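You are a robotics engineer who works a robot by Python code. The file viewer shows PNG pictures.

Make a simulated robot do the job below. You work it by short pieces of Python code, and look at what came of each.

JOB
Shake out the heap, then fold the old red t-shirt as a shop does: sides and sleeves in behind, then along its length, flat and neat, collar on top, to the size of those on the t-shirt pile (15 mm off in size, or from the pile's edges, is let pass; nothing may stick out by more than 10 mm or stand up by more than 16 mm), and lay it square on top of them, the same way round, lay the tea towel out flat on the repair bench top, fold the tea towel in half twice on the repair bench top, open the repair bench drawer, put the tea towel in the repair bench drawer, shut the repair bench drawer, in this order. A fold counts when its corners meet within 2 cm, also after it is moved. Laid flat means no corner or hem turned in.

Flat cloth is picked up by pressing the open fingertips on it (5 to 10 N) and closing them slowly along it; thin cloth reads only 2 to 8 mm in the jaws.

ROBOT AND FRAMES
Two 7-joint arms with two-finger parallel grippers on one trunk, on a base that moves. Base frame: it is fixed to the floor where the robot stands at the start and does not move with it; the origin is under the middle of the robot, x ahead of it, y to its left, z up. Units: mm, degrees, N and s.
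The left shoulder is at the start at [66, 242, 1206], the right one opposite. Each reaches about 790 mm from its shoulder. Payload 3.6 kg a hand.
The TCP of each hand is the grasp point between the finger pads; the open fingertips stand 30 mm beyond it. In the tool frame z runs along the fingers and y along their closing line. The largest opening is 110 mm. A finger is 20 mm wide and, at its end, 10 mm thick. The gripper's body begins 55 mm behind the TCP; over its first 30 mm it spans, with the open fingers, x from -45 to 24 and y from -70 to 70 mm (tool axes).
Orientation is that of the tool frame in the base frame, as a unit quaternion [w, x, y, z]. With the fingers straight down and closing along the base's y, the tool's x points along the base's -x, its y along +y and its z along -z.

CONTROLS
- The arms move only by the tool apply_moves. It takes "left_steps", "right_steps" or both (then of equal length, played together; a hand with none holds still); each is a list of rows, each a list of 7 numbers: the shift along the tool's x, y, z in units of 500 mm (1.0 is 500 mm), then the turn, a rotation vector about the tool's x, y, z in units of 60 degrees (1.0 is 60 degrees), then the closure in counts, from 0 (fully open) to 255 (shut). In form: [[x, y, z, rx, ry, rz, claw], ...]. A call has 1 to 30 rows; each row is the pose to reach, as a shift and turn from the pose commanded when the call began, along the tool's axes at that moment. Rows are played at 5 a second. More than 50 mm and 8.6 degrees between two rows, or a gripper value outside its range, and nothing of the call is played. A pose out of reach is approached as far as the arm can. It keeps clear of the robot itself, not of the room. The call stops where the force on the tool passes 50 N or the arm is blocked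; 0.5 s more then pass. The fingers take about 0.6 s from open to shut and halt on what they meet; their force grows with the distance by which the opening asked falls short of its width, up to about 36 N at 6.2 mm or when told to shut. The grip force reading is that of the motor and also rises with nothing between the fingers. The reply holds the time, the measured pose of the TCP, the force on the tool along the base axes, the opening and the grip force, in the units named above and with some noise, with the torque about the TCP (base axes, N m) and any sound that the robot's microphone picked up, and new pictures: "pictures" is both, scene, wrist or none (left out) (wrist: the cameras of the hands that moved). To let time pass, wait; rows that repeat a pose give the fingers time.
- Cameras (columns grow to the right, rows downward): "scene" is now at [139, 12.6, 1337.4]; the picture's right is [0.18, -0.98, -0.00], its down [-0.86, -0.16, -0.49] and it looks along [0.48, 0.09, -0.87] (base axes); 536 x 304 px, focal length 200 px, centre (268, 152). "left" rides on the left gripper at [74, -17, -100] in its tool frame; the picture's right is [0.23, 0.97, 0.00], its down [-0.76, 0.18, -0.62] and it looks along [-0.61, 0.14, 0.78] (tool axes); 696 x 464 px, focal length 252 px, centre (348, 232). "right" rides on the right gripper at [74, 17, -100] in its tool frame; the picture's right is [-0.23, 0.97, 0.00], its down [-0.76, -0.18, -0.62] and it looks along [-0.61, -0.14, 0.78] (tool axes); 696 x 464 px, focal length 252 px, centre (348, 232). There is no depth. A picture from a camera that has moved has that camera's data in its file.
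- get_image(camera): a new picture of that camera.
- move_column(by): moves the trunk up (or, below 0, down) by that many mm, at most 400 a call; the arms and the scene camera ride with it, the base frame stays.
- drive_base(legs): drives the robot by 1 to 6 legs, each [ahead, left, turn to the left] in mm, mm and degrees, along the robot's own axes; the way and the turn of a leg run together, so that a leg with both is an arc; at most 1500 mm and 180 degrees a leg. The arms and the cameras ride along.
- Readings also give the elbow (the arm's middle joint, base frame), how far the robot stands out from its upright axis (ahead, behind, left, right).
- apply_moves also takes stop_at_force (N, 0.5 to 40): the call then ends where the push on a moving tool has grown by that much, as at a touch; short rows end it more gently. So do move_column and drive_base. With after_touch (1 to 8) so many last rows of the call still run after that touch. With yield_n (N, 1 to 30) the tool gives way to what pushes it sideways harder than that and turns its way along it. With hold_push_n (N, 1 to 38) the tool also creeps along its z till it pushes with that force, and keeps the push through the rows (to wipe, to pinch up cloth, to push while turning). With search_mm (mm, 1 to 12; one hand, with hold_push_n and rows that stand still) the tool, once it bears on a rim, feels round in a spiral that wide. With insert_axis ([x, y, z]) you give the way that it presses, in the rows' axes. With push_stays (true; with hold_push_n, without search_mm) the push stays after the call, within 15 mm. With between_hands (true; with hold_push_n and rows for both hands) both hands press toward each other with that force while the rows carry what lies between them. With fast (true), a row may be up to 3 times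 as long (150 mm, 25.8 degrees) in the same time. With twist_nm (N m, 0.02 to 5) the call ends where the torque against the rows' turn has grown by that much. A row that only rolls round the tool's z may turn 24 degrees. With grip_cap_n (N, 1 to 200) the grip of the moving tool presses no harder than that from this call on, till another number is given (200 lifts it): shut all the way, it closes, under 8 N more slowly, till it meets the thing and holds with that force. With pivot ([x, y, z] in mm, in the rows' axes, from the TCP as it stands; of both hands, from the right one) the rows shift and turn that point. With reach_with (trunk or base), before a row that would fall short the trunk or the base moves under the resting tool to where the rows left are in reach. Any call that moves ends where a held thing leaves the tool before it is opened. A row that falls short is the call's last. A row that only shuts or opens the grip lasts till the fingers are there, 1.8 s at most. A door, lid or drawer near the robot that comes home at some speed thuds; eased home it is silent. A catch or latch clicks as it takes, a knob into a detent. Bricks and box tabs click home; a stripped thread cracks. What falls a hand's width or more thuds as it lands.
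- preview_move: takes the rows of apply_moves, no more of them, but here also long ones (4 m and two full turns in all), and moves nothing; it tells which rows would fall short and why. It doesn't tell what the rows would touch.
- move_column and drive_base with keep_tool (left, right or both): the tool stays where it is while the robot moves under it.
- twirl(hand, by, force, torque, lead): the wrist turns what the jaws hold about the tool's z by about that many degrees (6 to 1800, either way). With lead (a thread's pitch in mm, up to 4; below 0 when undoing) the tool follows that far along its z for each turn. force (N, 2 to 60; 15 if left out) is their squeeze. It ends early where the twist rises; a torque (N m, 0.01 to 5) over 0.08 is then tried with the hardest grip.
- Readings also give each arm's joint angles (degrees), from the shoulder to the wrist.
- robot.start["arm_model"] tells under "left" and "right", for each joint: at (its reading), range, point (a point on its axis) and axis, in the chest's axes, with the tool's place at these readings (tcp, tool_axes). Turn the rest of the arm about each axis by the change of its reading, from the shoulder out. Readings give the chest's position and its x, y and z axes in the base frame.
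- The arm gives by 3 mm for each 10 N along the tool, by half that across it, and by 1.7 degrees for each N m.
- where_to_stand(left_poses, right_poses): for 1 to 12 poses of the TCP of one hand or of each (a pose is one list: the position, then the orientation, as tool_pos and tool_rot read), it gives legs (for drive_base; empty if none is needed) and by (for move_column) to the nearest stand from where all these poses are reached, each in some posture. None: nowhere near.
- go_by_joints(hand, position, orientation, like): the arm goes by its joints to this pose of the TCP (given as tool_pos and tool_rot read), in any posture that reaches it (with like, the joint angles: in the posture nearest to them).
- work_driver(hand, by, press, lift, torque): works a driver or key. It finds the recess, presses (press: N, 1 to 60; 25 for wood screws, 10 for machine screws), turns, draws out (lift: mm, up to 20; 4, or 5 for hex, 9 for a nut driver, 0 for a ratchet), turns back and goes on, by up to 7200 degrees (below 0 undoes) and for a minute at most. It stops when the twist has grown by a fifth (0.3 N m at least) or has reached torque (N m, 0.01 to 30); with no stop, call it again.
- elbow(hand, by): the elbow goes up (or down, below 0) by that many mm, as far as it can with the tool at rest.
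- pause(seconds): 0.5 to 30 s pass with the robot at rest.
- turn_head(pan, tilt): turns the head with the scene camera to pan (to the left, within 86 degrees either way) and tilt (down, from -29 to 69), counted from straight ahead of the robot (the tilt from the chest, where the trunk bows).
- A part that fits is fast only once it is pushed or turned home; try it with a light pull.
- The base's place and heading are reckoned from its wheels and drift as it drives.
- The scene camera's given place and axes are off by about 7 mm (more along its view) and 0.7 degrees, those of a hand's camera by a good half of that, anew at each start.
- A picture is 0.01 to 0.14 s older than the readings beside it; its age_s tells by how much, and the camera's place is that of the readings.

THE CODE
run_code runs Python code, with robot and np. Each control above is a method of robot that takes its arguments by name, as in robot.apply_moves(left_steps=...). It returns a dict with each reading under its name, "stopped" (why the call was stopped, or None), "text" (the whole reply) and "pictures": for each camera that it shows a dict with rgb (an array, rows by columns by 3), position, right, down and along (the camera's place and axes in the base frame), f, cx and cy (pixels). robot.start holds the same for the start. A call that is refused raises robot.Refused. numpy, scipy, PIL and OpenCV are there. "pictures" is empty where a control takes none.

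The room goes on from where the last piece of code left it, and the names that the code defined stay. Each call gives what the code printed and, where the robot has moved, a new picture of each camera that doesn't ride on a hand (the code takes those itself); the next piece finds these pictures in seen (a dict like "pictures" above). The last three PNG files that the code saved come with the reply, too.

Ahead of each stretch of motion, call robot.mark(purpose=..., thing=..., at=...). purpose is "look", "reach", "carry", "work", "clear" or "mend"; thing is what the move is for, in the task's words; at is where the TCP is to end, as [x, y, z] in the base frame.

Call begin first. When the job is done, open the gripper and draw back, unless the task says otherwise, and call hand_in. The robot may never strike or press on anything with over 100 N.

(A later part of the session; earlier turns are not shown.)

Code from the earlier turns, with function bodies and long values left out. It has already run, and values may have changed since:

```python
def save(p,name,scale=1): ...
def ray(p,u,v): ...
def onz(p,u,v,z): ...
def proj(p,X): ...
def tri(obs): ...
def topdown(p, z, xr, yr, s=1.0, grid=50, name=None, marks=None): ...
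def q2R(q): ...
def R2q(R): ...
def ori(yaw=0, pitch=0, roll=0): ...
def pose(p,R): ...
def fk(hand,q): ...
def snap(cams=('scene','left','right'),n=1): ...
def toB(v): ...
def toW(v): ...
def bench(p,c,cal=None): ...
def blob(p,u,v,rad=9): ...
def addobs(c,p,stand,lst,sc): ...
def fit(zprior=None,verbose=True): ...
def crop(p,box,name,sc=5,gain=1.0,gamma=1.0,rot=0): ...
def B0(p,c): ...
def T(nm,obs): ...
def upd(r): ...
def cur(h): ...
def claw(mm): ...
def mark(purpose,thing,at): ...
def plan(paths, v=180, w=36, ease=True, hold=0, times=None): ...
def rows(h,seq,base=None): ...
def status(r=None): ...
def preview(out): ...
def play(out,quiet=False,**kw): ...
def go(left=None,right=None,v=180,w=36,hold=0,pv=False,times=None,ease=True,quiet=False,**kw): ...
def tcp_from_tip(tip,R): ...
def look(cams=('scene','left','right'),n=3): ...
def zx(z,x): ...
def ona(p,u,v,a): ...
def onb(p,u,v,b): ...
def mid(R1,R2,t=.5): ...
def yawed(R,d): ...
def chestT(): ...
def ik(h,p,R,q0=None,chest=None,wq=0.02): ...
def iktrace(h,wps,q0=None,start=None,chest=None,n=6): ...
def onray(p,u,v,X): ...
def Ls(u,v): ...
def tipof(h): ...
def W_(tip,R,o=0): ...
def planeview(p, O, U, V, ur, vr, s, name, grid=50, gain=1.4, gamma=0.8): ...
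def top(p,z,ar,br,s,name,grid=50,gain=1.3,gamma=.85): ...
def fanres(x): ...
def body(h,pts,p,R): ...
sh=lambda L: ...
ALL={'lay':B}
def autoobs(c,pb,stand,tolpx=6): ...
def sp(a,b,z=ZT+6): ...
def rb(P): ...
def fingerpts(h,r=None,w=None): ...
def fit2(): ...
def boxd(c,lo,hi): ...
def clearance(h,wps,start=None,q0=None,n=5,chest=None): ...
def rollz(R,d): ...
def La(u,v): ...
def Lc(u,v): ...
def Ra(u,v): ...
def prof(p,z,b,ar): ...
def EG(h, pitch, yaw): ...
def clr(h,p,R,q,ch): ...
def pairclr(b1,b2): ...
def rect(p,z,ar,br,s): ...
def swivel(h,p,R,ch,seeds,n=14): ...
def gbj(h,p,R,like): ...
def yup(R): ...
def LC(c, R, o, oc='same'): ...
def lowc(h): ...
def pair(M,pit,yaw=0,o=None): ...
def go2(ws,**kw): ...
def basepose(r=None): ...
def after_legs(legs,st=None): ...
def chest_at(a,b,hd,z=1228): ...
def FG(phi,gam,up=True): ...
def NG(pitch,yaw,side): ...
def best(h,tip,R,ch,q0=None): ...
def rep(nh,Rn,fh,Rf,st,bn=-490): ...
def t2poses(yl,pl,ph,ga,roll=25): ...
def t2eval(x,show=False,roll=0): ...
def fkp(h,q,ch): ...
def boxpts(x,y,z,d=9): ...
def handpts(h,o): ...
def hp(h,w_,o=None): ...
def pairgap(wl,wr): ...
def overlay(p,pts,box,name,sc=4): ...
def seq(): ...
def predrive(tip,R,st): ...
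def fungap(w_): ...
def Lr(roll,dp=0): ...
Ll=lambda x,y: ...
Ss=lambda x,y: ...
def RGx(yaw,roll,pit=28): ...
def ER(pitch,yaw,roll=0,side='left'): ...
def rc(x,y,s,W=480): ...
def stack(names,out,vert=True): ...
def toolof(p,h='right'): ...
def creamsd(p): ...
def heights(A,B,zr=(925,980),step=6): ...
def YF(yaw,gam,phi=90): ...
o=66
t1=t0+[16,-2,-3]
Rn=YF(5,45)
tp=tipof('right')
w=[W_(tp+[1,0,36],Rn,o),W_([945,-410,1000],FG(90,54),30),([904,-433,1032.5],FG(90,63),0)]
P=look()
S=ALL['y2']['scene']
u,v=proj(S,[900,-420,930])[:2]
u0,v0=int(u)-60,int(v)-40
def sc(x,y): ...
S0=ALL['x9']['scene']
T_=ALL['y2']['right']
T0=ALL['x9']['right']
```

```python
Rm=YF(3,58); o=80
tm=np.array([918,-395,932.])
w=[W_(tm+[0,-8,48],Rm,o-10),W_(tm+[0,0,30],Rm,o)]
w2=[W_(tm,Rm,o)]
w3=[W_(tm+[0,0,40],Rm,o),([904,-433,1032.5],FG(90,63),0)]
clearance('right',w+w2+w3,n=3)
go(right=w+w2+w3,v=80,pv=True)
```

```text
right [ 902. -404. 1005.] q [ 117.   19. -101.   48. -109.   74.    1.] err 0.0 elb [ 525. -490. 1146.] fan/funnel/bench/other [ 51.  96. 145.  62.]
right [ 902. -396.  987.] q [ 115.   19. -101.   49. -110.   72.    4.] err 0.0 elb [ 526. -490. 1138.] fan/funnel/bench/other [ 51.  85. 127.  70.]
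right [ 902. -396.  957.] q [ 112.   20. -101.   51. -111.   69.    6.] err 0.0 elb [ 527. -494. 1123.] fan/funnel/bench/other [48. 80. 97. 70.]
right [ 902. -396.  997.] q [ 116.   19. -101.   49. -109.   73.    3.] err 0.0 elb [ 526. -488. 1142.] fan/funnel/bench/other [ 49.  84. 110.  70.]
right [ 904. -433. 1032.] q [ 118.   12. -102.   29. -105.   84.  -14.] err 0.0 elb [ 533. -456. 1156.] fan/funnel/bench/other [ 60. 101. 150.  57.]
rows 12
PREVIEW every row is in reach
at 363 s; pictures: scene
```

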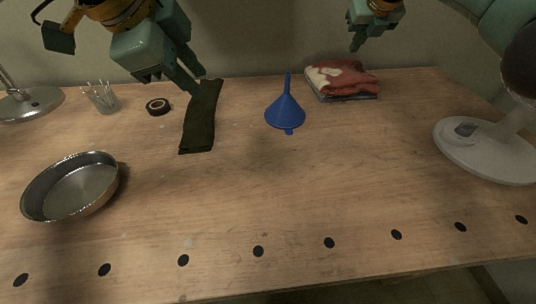

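```python
mark('work','old red t-shirt',w2[0][0])
go(right=w,v=90,quiet=True)
go(right=w2,v=25,stop_at_force=3.5,hold=1); print(tipof('right'))
mark('clear','old red t-shirt',w3[-1][0])
go(right=[w3[0],([904,-430,1025],FG(90,61),30)],v=90,hold=1,quiet=True)
P=look(); ALL['y3']=P
top(P['right'],940,(790,1040),(-570,-290),4,'b.png',grid=20)
mark('reach','old red t-shirt',[795,-418,1025])
r=robot.drive_base(legs=[[-110,0,0]]); upd(r); status(); print(basepose())
P=look(); ALL['y4']=P
top(P['right'],935,(790,1040),(-570,-290),4,'a.png',grid=20)
u,v=proj(P['scene'],[900,-420,930])[:2]
crop(P['scene'],(int(u)-55,int(v)-35,int(u)+55,int(v)+40),'c.png',11,1.3,0.85)
```

```text
left [ 667.9  -59.6 1080.6] z [ 0.35 -0.3  -0.89] x [ 0.11  0.95 -0.28] F [-0.4  0.9  0.3] w 33.5 g 0.0 elb [ 553.  255. 1126.] q [ 110.   41.  -65.  116.  127. -114.   25.]
right [ 901.4 -395.4  957.7] z [ 0.53  0.03 -0.84] x [0.84 0.05 0.53] F [1.  0.2 2. ] w 79.9 g 0.1 elb [ 526. -496. 1123.] q [ 112.   20. -102.   52. -111.   68.    7.]
stopped: None clock 366.0 chest [ 242. -142. 1091.] []
[ 917.41142299 -394.41723428  932.35287845]
left [ 557.   -47.4 1081.6] z [ 0.35 -0.3  -0.89] x [ 0.11  0.95 -0.28] F [-0.3  0.8  0.4] w 33.5 g 0.1 elb [ 443.  267. 1126.] q [ 110.   41.  -65.  116.  127. -114.   25.]
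right [ 794.4 -417.3 1025.8] z [ 0.48 -0.   -0.88] x [0.88 0.   0.48] F [0.9 0.4 0.3] w 30.1 g 0.0 elb [ 418. -460. 1155.] q [ 118.   16. -102.   36. -106.   81.   -8.]
stopped: None clock 369.1 chest [ 132. -130. 1091.] []
(np.float64(47.65407960115755), np.float64(-121.4592058979744), -5.8)
at 369 s; pictures: scene, b.png, a.png, c.png
```

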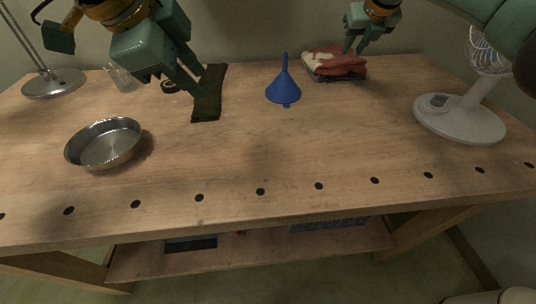

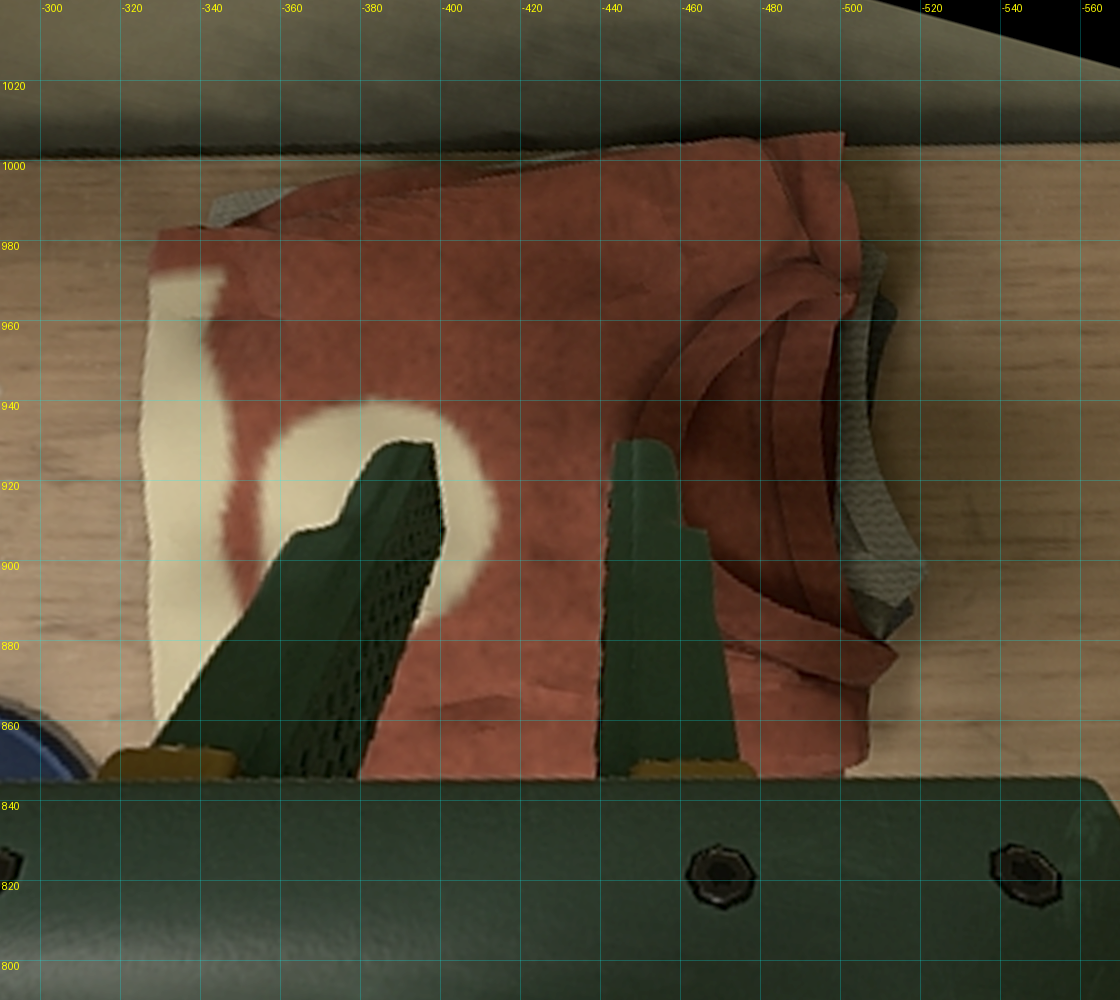

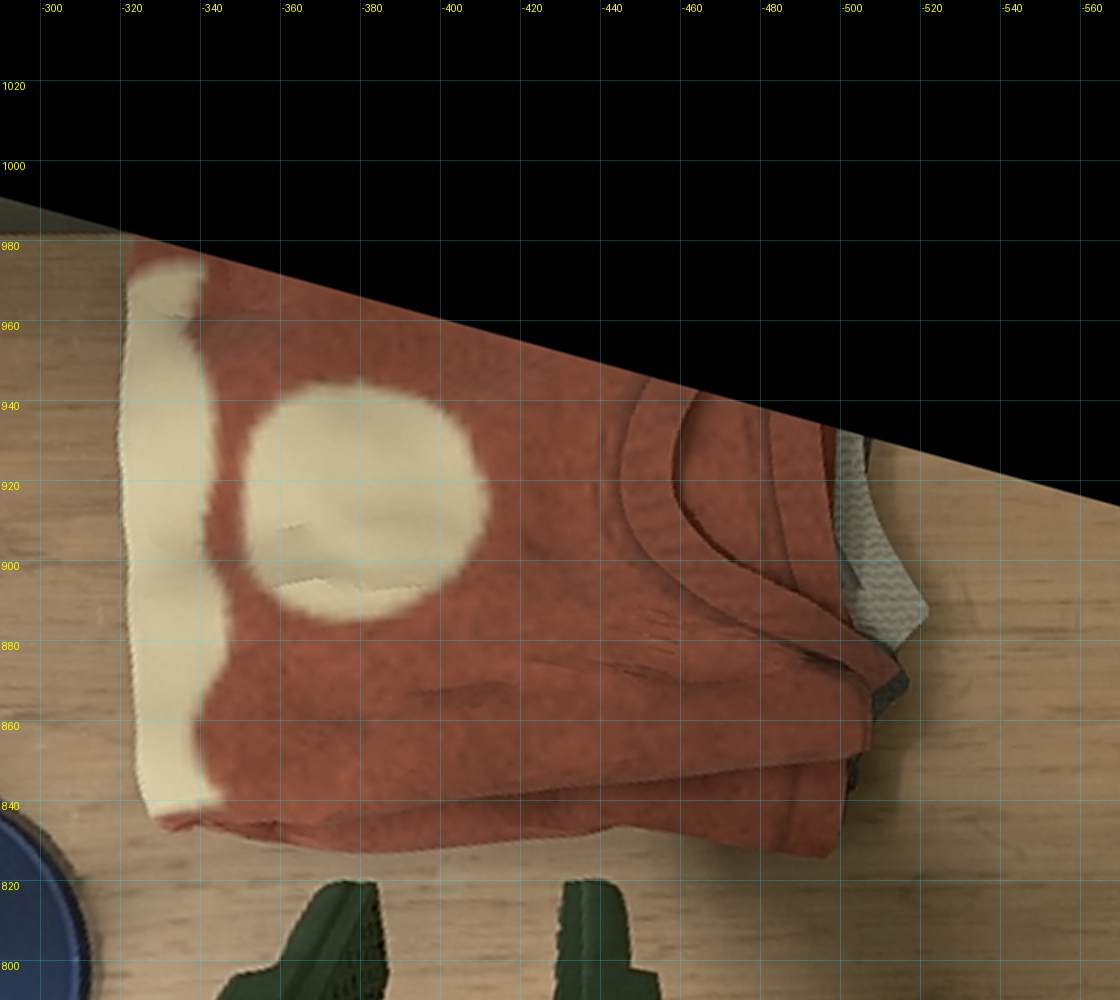

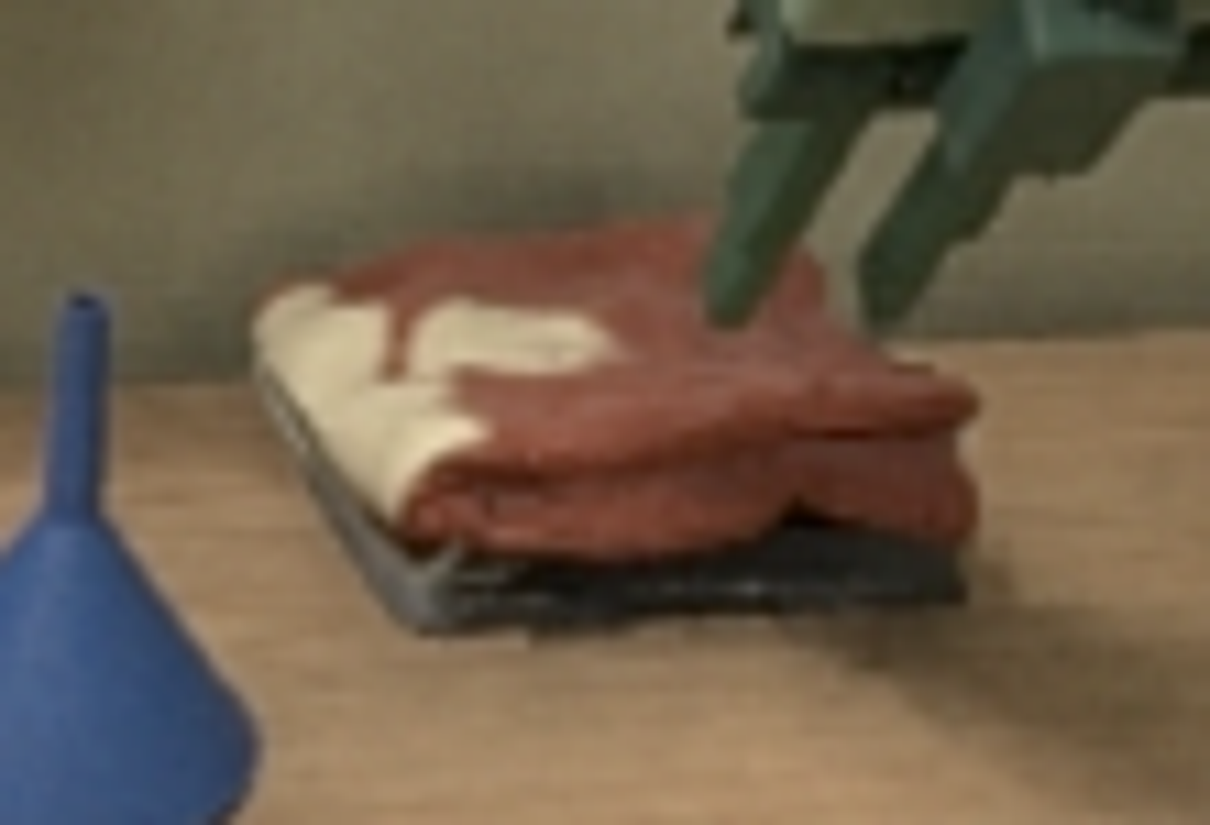

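```python
Rk=ER(27,0); o=50
p0,R0=cur('right')
wa=LC([805,-484,945],Rk,o)
w=[(p0+(wa[0]-p0)*0.5+[-22,0,12],mid(R0,Rk,0.55),40),wa]
w2=[LC([838,-486,940],Rk,o),LC([846,-486,931],Rk,o),LC([868,-486,933],Rk,o)]
clearance('right',w+w2,n=4)
go(right=w+w2,v=100,pv=True)
```

```text
right [ 770. -451. 1015.] q [ 123.   34. -111.   75. -127.   60.  -15.] err 0.0 elb [ 370. -552. 1163.] fan/funnel/bench/other [ 62. 115. 107. 134.]
right [ 790. -484.  981.] q [ 118.   40. -116.   76. -142.   31.  -30.] err 0.0 elb [ 355. -580. 1132.] fan/funnel/bench/other [ 31. 144.  57. 161.]
right [ 823. -486.  976.] q [ 115.   34. -118.   64. -130.   25.  -37.] err 0.0 elb [ 379. -552. 1126.] fan/funnel/bench/other [ 31. 137.  52. 162.]
right [ 831. -486.  967.] q [ 114.   32. -118.   60. -128.   23.  -38.] err 0.0 elb [ 386. -544. 1119.] fan/funnel/bench/other [ 34. 134.  43. 154.]
right [ 853. -486.  969.] q [ 112.   27. -118.   49. -111.   20.  -53.] err 0.0 elb [ 401. -519. 1111.] fan/funnel/bench/other [ 40. 129.  43. 132.]
rows 17
PREVIEW every row is in reach
at 369 s; pictures: scene
```

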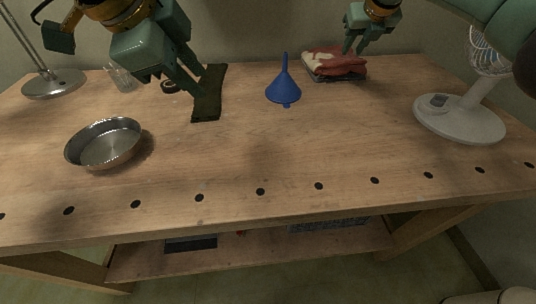

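```python
Rm=YF(3,54); o=78
tm=np.array([866,-392,931.])
w=[W_(tm+[-18,-8,52],Rm,o-15),W_(tm+[0,0,34],Rm,o)]
w2=[W_(tm,Rm,o)]
Rk=ER(27,-6); wa=LC([806,-484,948],Rk,50)
w3=[W_(tm+[0,0,38],Rm,o),(np.array([795,-440,1010.]),mid(Rm,Rk,0.6),60),wa]
clearance('right',w+w2+w3,n=4)
go(right=w+w2+w3,v=100,pv=True)
```

```text
right [ 830. -401. 1007.] q [ 113.    8.  -98.   23. -104.   70.  -13.] err 0.0 elb [ 432. -422. 1130.] fan/funnel/bench/other [110.  86. 142. 120.]
right [ 848. -393.  989.] q [ 110.    2.  -96.   11. -102.   66.  -17.] err 8.8 elb [ 437. -386. 1113.] fan/funnel/bench/other [147.  71. 124. 115.]
right [ 848. -393.  955.] q [ 107.    2.  -96.   11. -101.   63.  -16.] err 7.3 elb [ 438. -386. 1096.] fan/funnel/bench/other [152.  70.  90. 121.]
right [ 848. -393.  993.] q [ 110.    2.  -96.   11. -102.   66.  -18.] err 9.1 elb [ 437. -386. 1115.] fan/funnel/bench/other [152.  70. 100. 113.]
right [ 795. -440. 1010.] q [ 121.   30. -112.   69. -129.   55.  -15.] err 0.0 elb [ 386. -532. 1156.] fan/funnel/bench/other [ 71.  82.  97. 109.]
right [ 791. -482.  984.] q [ 119.   38. -119.   77. -148.   39.  -23.] err 0.0 elb [ 362. -570. 1141.] fan/funnel/bench/other [ 42. 129.  60. 145.]
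rows 20
PREVIEW right hand would fall short: row 4, 5, 6, 7, 8 (row 4: the arm is stretched; short by 20.0 mm and 0.0 degrees; another posture of the arm reaches the last pose; with reach_with the robot looks for a place from which the rows are in reach)
at 369 s; pictures: scene
```

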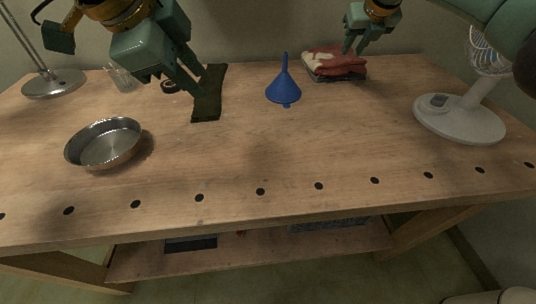

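```python
Rm=YF(3,44); o=78
tm=np.array([868,-392,933.])
w=[W_(tm+[-22,-8,52],YF(2,48),o-15),W_(tm+[0,0,34],Rm,o)]
w2=[W_(tm,Rm,o)]
w3=[W_(tm+[-2,0,40],Rm,o),(np.array([795,-440,1012.]),mid(Rm,Rk,0.6),60),wa]
clearance('right',w+w2+w3,n=4)
ok=go(right=w+w2+w3,v=100,pv=True)
if 'every row is in reach' in ok['text']:
    mark('work','old red t-shirt',w2[0][0])
    go(right=w,v=90,quiet=True)
    go(right=w2,v=25,stop_at_force=3.5,hold=1); print(tipof('right'))
    mark('mend','old red t-shirt',wa[0])
    go(right=w3,v=110,w=40,hold=1)
    P=look(); ALL['y5']=P
    crop(P['right'],(180,0,480,330),'a.png',4,1.3,0.85,rot=90)
    planeview(P['right'],[840,0,0],[0,-1,0],[0,0,1],(380,560),(875,1010),6,'b.png',10)
    u,v=proj(P['scene'],[900,-420,930])[:2]
    crop(P['scene'],(int(u)-55,int(v)-35,int(u)+55,int(v)+40),'c.png',11,1.3,0.85)
```

```text
right [ 826. -401. 1007.] q [ 114.   18.  -99.   44. -111.   62.    6.] err 0.0 elb [ 418. -474. 1131.] fan/funnel/bench/other [ 97.  85. 135. 131.]
right [ 846. -393.  988.] q [ 110.   15.  -97.   38. -111.   54.    5.] err 0.0 elb [ 426. -456. 1112.] fan/funnel/bench/other [ 99.  72. 111. 131.]
right [ 846. -393.  954.] q [ 106.   15.  -97.   39. -112.   51.    8.] err 0.0 elb [ 427. -458. 1094.] fan/funnel/bench/other [109.  64.  77. 134.]
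right [ 844. -393.  994.] q [ 110.   15.  -97.   39. -111.   55.    5.] err 0.0 elb [ 425. -459. 1116.] fan/funnel/bench/other [107.  70.  87. 130.]
right [ 795. -440. 1012.] q [ 121.   32. -113.   72. -132.   50.   -9.] err 0.0 elb [ 380. -542. 1155.] fan/funnel/bench/other [ 65.  81.  93. 121.]
right [ 791. -482.  984.] q [ 121.   37. -121.   77. -148.   38.  -20.] err 0.0 elb [ 363. -568. 1146.] fan/funnel/bench/other [ 43. 132.  60. 152.]
rows 20
PREVIEW every row is in reach
left [ 558.1  -47.5 1081. ] z [ 0.35 -0.3  -0.89] x [ 0.11  0.95 -0.28] F [-0.1  0.7  0.2] w 33.5 g 0.1 elb [ 443.  267. 1126.] q [ 110.   41.  -65.  116.  127. -114.   25.]
right [ 846.5 -393.6  955.2] z [ 0.72  0.04 -0.69] x [0.69 0.03 0.72] F [0.8 0.6 1.7] w 78.1 g 0.2 elb [ 426. -461. 1096.] q [ 107.   16.  -97.   40. -112.   51.    8.]
stopped: None clock 372.0 chest [ 132. -130. 1091.] []
[ 868.01743118 -392.43999561  934.35340441]
left [ 558.2  -47.5 1080.9] z [ 0.35 -0.3  -0.89] x [ 0.11  0.95 -0.28] F [-0.2  1.   0.1] w 33.5 g 0.1 elb [ 443.  267. 1126.] q [ 110.   41.  -65.  116.  127. -114.   25.]
right [ 790.4 -483.4  982.7] z [ 0.89 -0.09 -0.45] x [0.1  0.99 0.  ] F [1.4 1.2 0.8] w 51.1 g 0.0 elb [ 362. -569. 1148.] q [ 121.   38. -122.   78. -149.   37.  -19.]
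stopped: None clock 375.4 chest [ 132. -130. 1091.] []
at 375 s; pictures: scene, a.png, b.png, c.png
```

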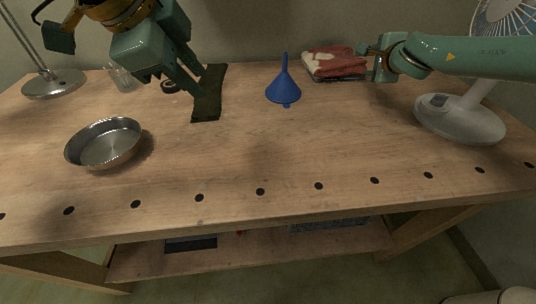

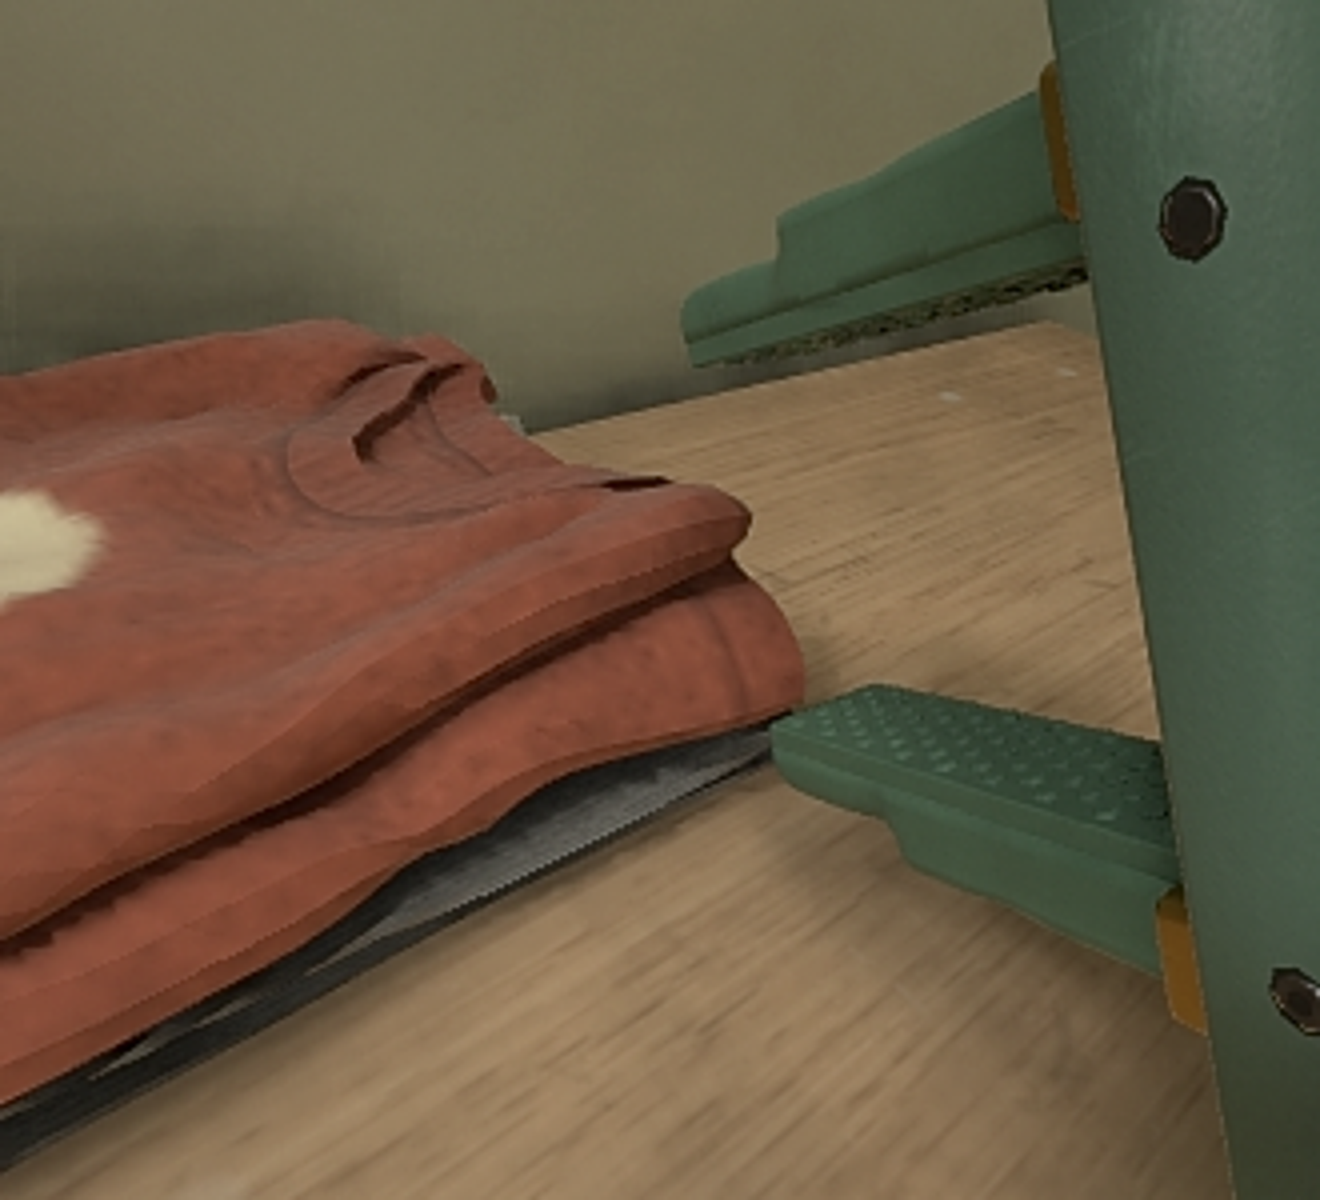

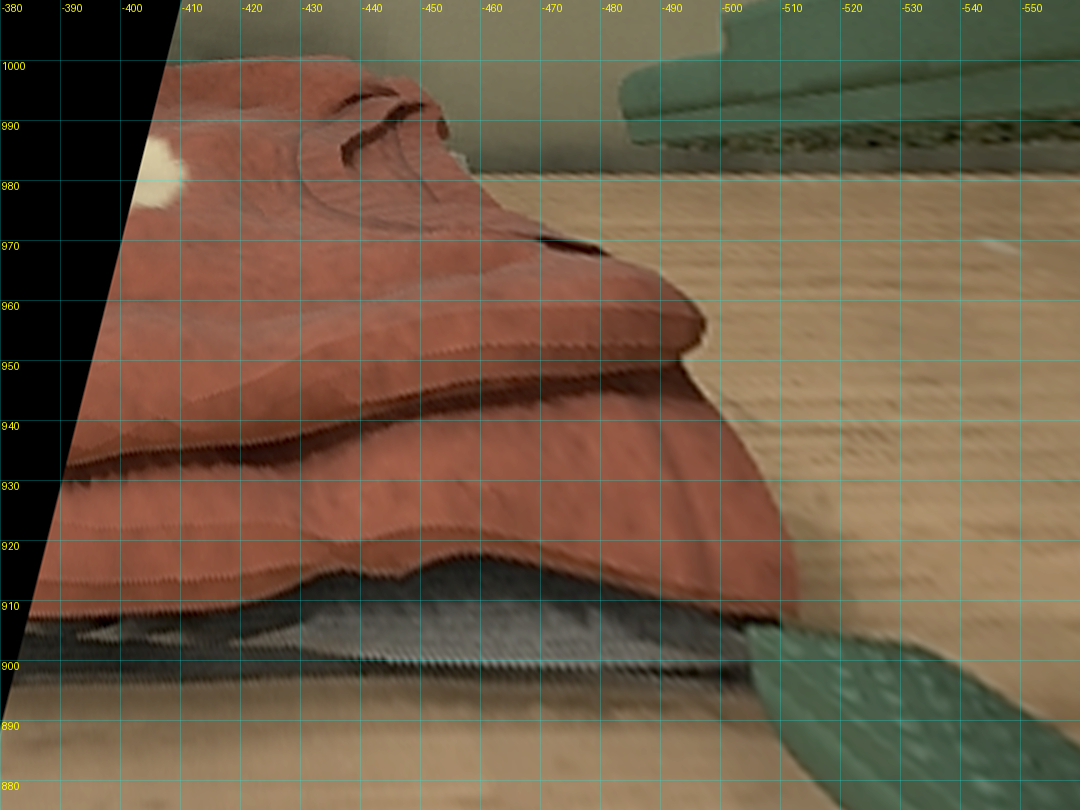

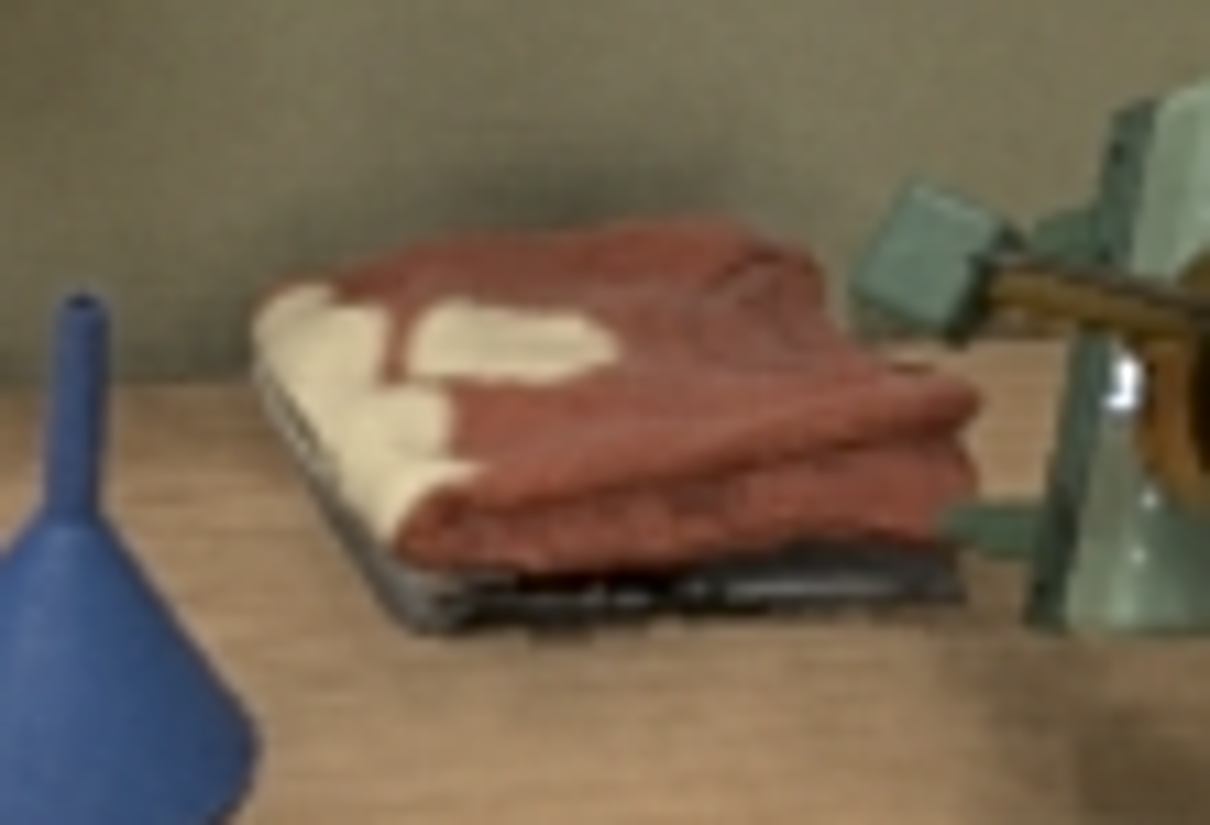

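```python
B=ALL['y5']['right']; A=ALL['y4']['right']; print(B['position'],A['position'])
for nm,ab,xy in [('hem corner',(826,-497),(803,712)),('shoulder',(853,-507),(750,520)),('hem seam edge',(827,-484),(748,718)),('hem seam top',(848,-488),(706,600)),('collar tip',(874,-516),(665,482)),('collar low',(920,-445),(290,460)),('disc right',(913,-412),(102,540))]:
    q=proj(A,[ab[0],ab[1],935]); print(nm,tri([(A,q[0],q[1]),(B,*rc(*xy,4))]))
for xy in [(490,828),(330,920),(150,1030),(0,1100)]:
    print([onz(B,*rc(*xy,4),z).round() for z in (918,924)])
for xy in [(440,680),(240,810),(0,940)]:
    print([onz(B,*rc(*xy,4),z).round() for z in (936,942)])
```

```text
[ 716.6734382  -401.0761079  1043.07204546] [ 811.10681727 -435.81619176 1148.50963838]
hem corner (array([ 827.16338675, -501.5387943 ,  918.95740129]), [0.1, 0.1])
shoulder (array([ 849.65872003, -503.34848627,  949.10348808]), [1.2, 1.2])
hem seam edge (array([ 827.28054147, -487.29772309,  924.47041465]), [1.0, 1.0])
hem seam top (array([ 846.22544571, -489.55834773,  938.03813169]), [2.6, 2.6])
collar tip (array([ 872.05589022, -506.46371377,  947.97395431]), [4.9, 4.9])
collar low (array([ 911.57975342, -445.4025519 ,  950.82190727]), [1.1, 1.1])
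disc right (array([ 907.41931848, -414.89447038,  945.75638782]), [1.7, 1.7])
[array([ 836., -446.,  918.]), array([ 830., -444.,  924.])]
[array([ 834., -422.,  918.]), array([ 828., -421.,  924.])]
[array([ 830., -400.,  918.]), array([ 825., -400.,  924.])]
[array([ 831., -386.,  918.]), array([ 825., -387.,  924.])]
[array([ 853., -447.,  936.]), array([ 845., -445.,  942.])]
[array([ 842., -416.,  936.]), array([ 835., -415.,  942.])]
[array([ 836., -391.,  936.]), array([ 830., -392.,  942.])]
at 375 s; pictures: none, as the robot has not moved
```

```python
Rk=ER(27,-6); o=44
w=[LC([834,-485,945],Rk,o),LC([844,-486,941],Rk,o),LC([847,-486,932],Rk,o)]
clearance('right',w,n=2)
mark('mend','old red t-shirt',w[-1][0])
go(right=w,v=45,hold=1)
print(lowc('right'))
P=look(('right',)); ALL['y6']=P
crop(P['right'],(180,0,480,330),'a.png',4,1.3,0.85,rot=90)
```

```text
right [ 817. -483.  978.] q [ 119.   32. -122.   67. -141.   32.  -23.] err 0.0 elb [ 381. -546. 1140.] fan/funnel/bench/other [ 44. 126.  54. 168.]
right [ 827. -484.  974.] q [ 117.   30. -122.   63. -138.   30.  -25.] err 0.0 elb [ 388. -537. 1134.] fan/funnel/bench/other [ 46. 123.  50. 158.]
right [ 830. -484.  965.] q [ 116.   30. -122.   62. -139.   29.  -24.] err 0.0 elb [ 391. -534. 1128.] fan/funnel/bench/other [ 48. 121.  41. 155.]
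left [ 558.2  -47.6 1081. ] z [ 0.35 -0.3  -0.89] x [ 0.11  0.95 -0.28] F [-0.2  1.   0.2] w 33.5 g 0.0 elb [ 443.  267. 1126.] q [ 110.   41.  -65.  116.  127. -114.   25.]
right [ 830.6 -484.4  966.3] z [ 0.89 -0.09 -0.45] x [ 0.1   0.99 -0.01] F [1.6 1.  0.7] w 44.1 g 0.0 elb [ 391. -535. 1128.] q [ 116.   30. -122.   62. -139.   30.  -25.]
stopped: None clock 377.0 chest [ 132. -130. 1091.] []
[ 847.21714343 -486.26033757  933.04440206]
at 377 s; pictures: scene, a.png
```

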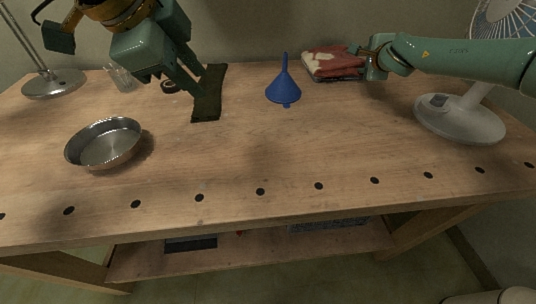

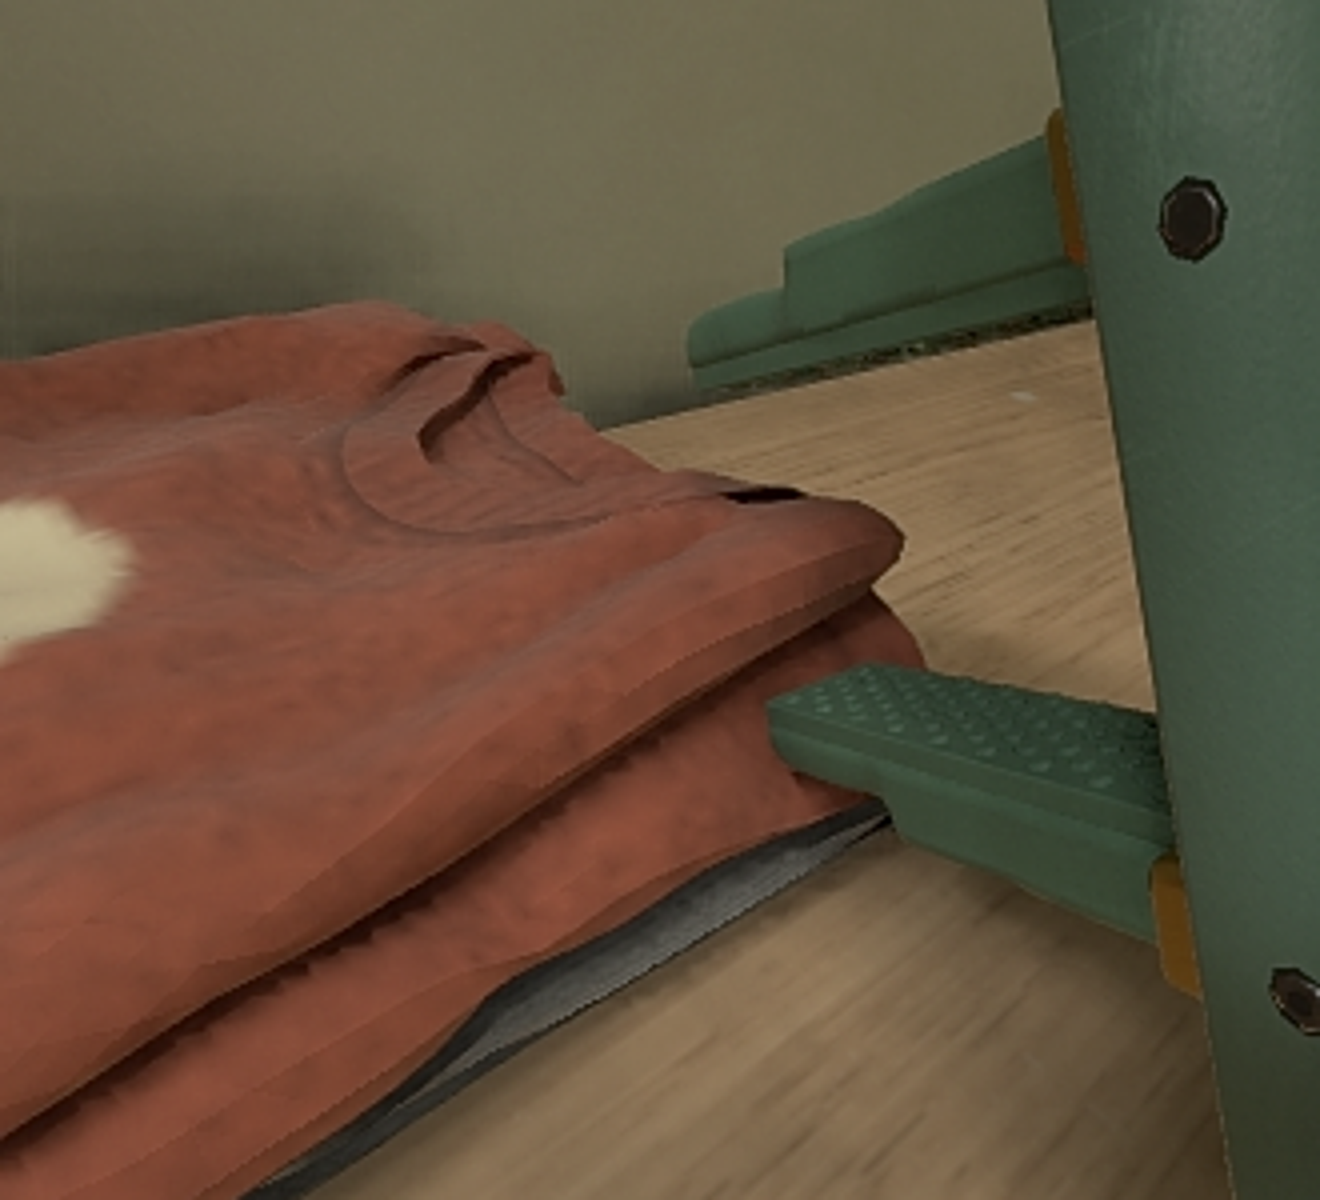

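```python
w=[LC([850,-486,930],Rk,o),LC([868,-487,932],Rk,o)]
mark('mend','old red t-shirt',w[-1][0])
go(right=w,v=25,hold=1,stop_at_force=5)
print(lowc('right'))
P=look(('right',)); ALL['y7']=P
crop(P['right'],(180,0,480,330),'a.png',4,1.3,0.85,rot=90)
```

```text
left [ 558.1  -47.5 1081. ] z [ 0.35 -0.3  -0.89] x [ 0.11  0.95 -0.28] F [-0.2  1.   0.2] w 33.5 g 0.1 elb [ 443.  267. 1126.] q [ 110.   41.  -65.  116.  127. -114.   25.]
right [ 851.1 -484.9  965.2] z [ 0.89 -0.09 -0.46] x [0.1  0.99 0.  ] F [1.1 1.1 1. ] w 44.1 g 0.0 elb [ 405. -512. 1119.] q [ 114.   25. -122.   52. -127.   25.  -33.]
stopped: None clock 378.6 chest [ 132. -130. 1091.] []
[ 867.66098403 -486.55285533  931.90135174]
at 379 s; pictures: scene, a.png
```

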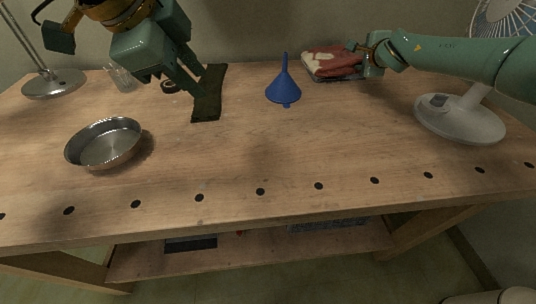

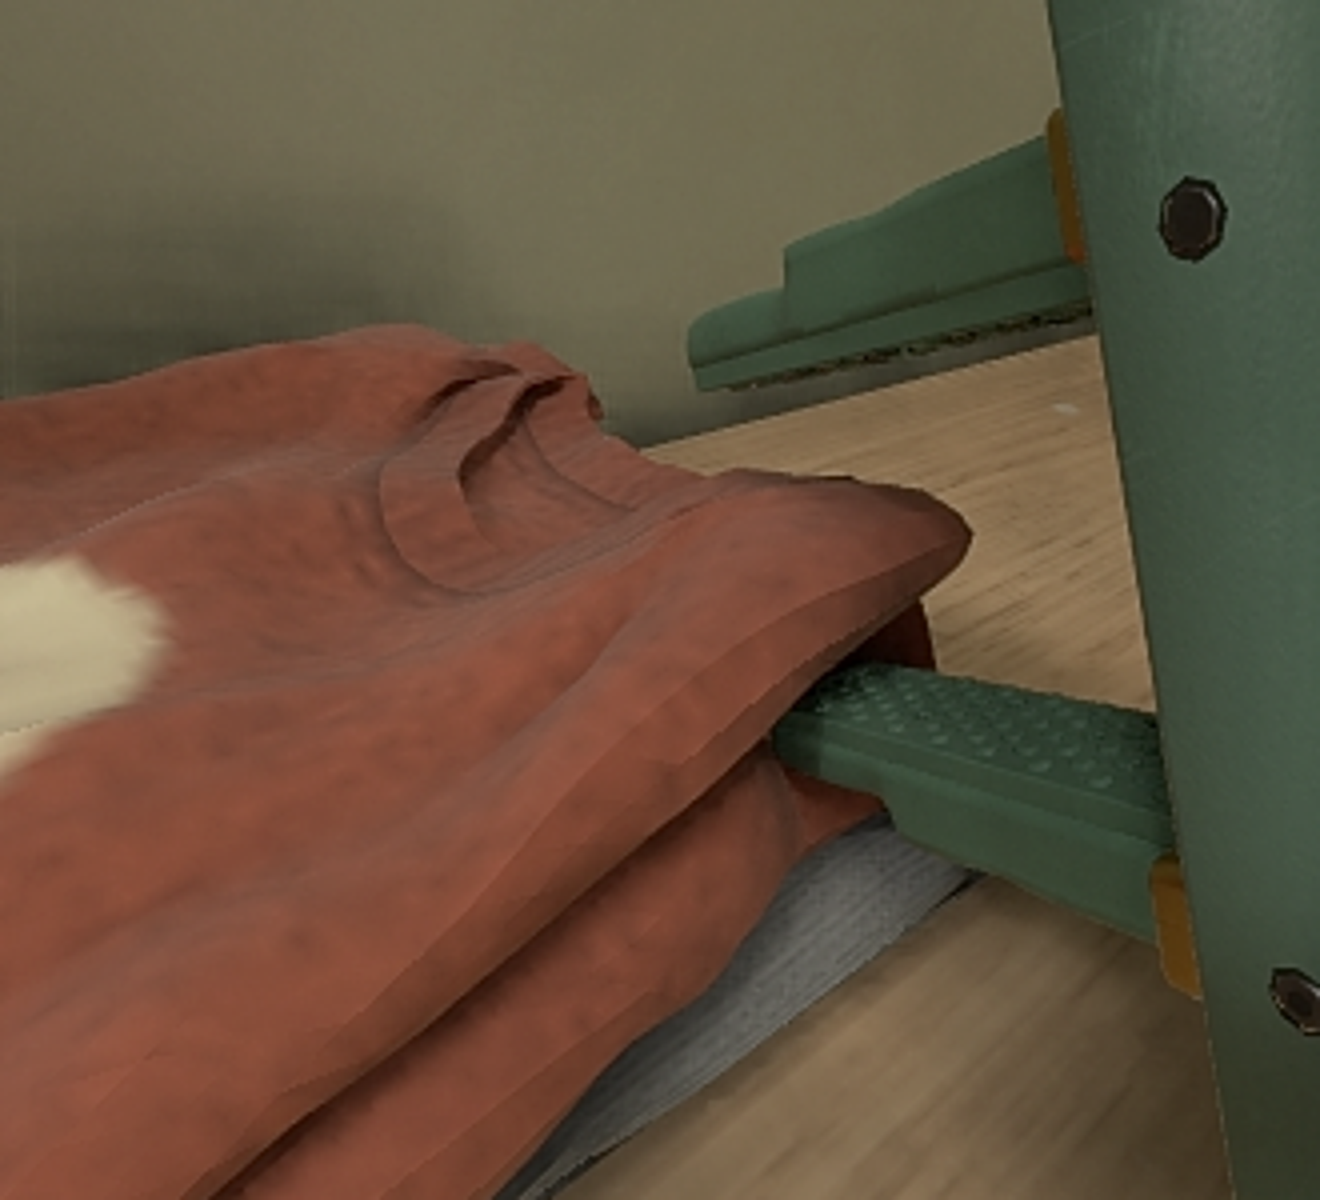

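```python
w=[LC([868,-487,944],Rk,o),LC([846,-486,950],Rk,o),LC([806,-484,948],Rk,50)]
mark('clear','old red t-shirt',w[-1][0])
go(right=w,v=[35,45,70],hold=1)
P=look(); ALL['y8']=P
crop(P['right'],(180,0,480,330),'a.png',4,1.3,0.85,rot=90)
planeview(P['right'],[840,0,0],[0,-1,0],[0,0,1],(380,560),(875,1010),6,'b.png',10)
u,v=proj(P['scene'],[900,-420,930])[:2]
crop(P['scene'],(int(u)-55,int(v)-35,int(u)+55,int(v)+40),'c.png',11,1.3,0.85)
```

```text
left [ 558.1  -47.5 1080.9] z [ 0.35 -0.3  -0.89] x [ 0.11  0.95 -0.28] F [-0.1  1.   0.3] w 33.5 g 0.0 elb [ 443.  267. 1126.] q [ 110.   41.  -65.  116.  127. -114.   25.]
right [ 790.9 -481.7  983.6] z [ 0.89 -0.1  -0.45] x [0.11 0.99 0.  ] F [1.4 1.  0.8] w 50.1 g 0.1 elb [ 363. -566. 1151.] q [ 122.   37. -123.   78. -148.   38.  -18.]
stopped: None clock 380.5 chest [ 132. -131. 1091.] []
at 381 s; pictures: scene, a.png, b.png, c.png
```

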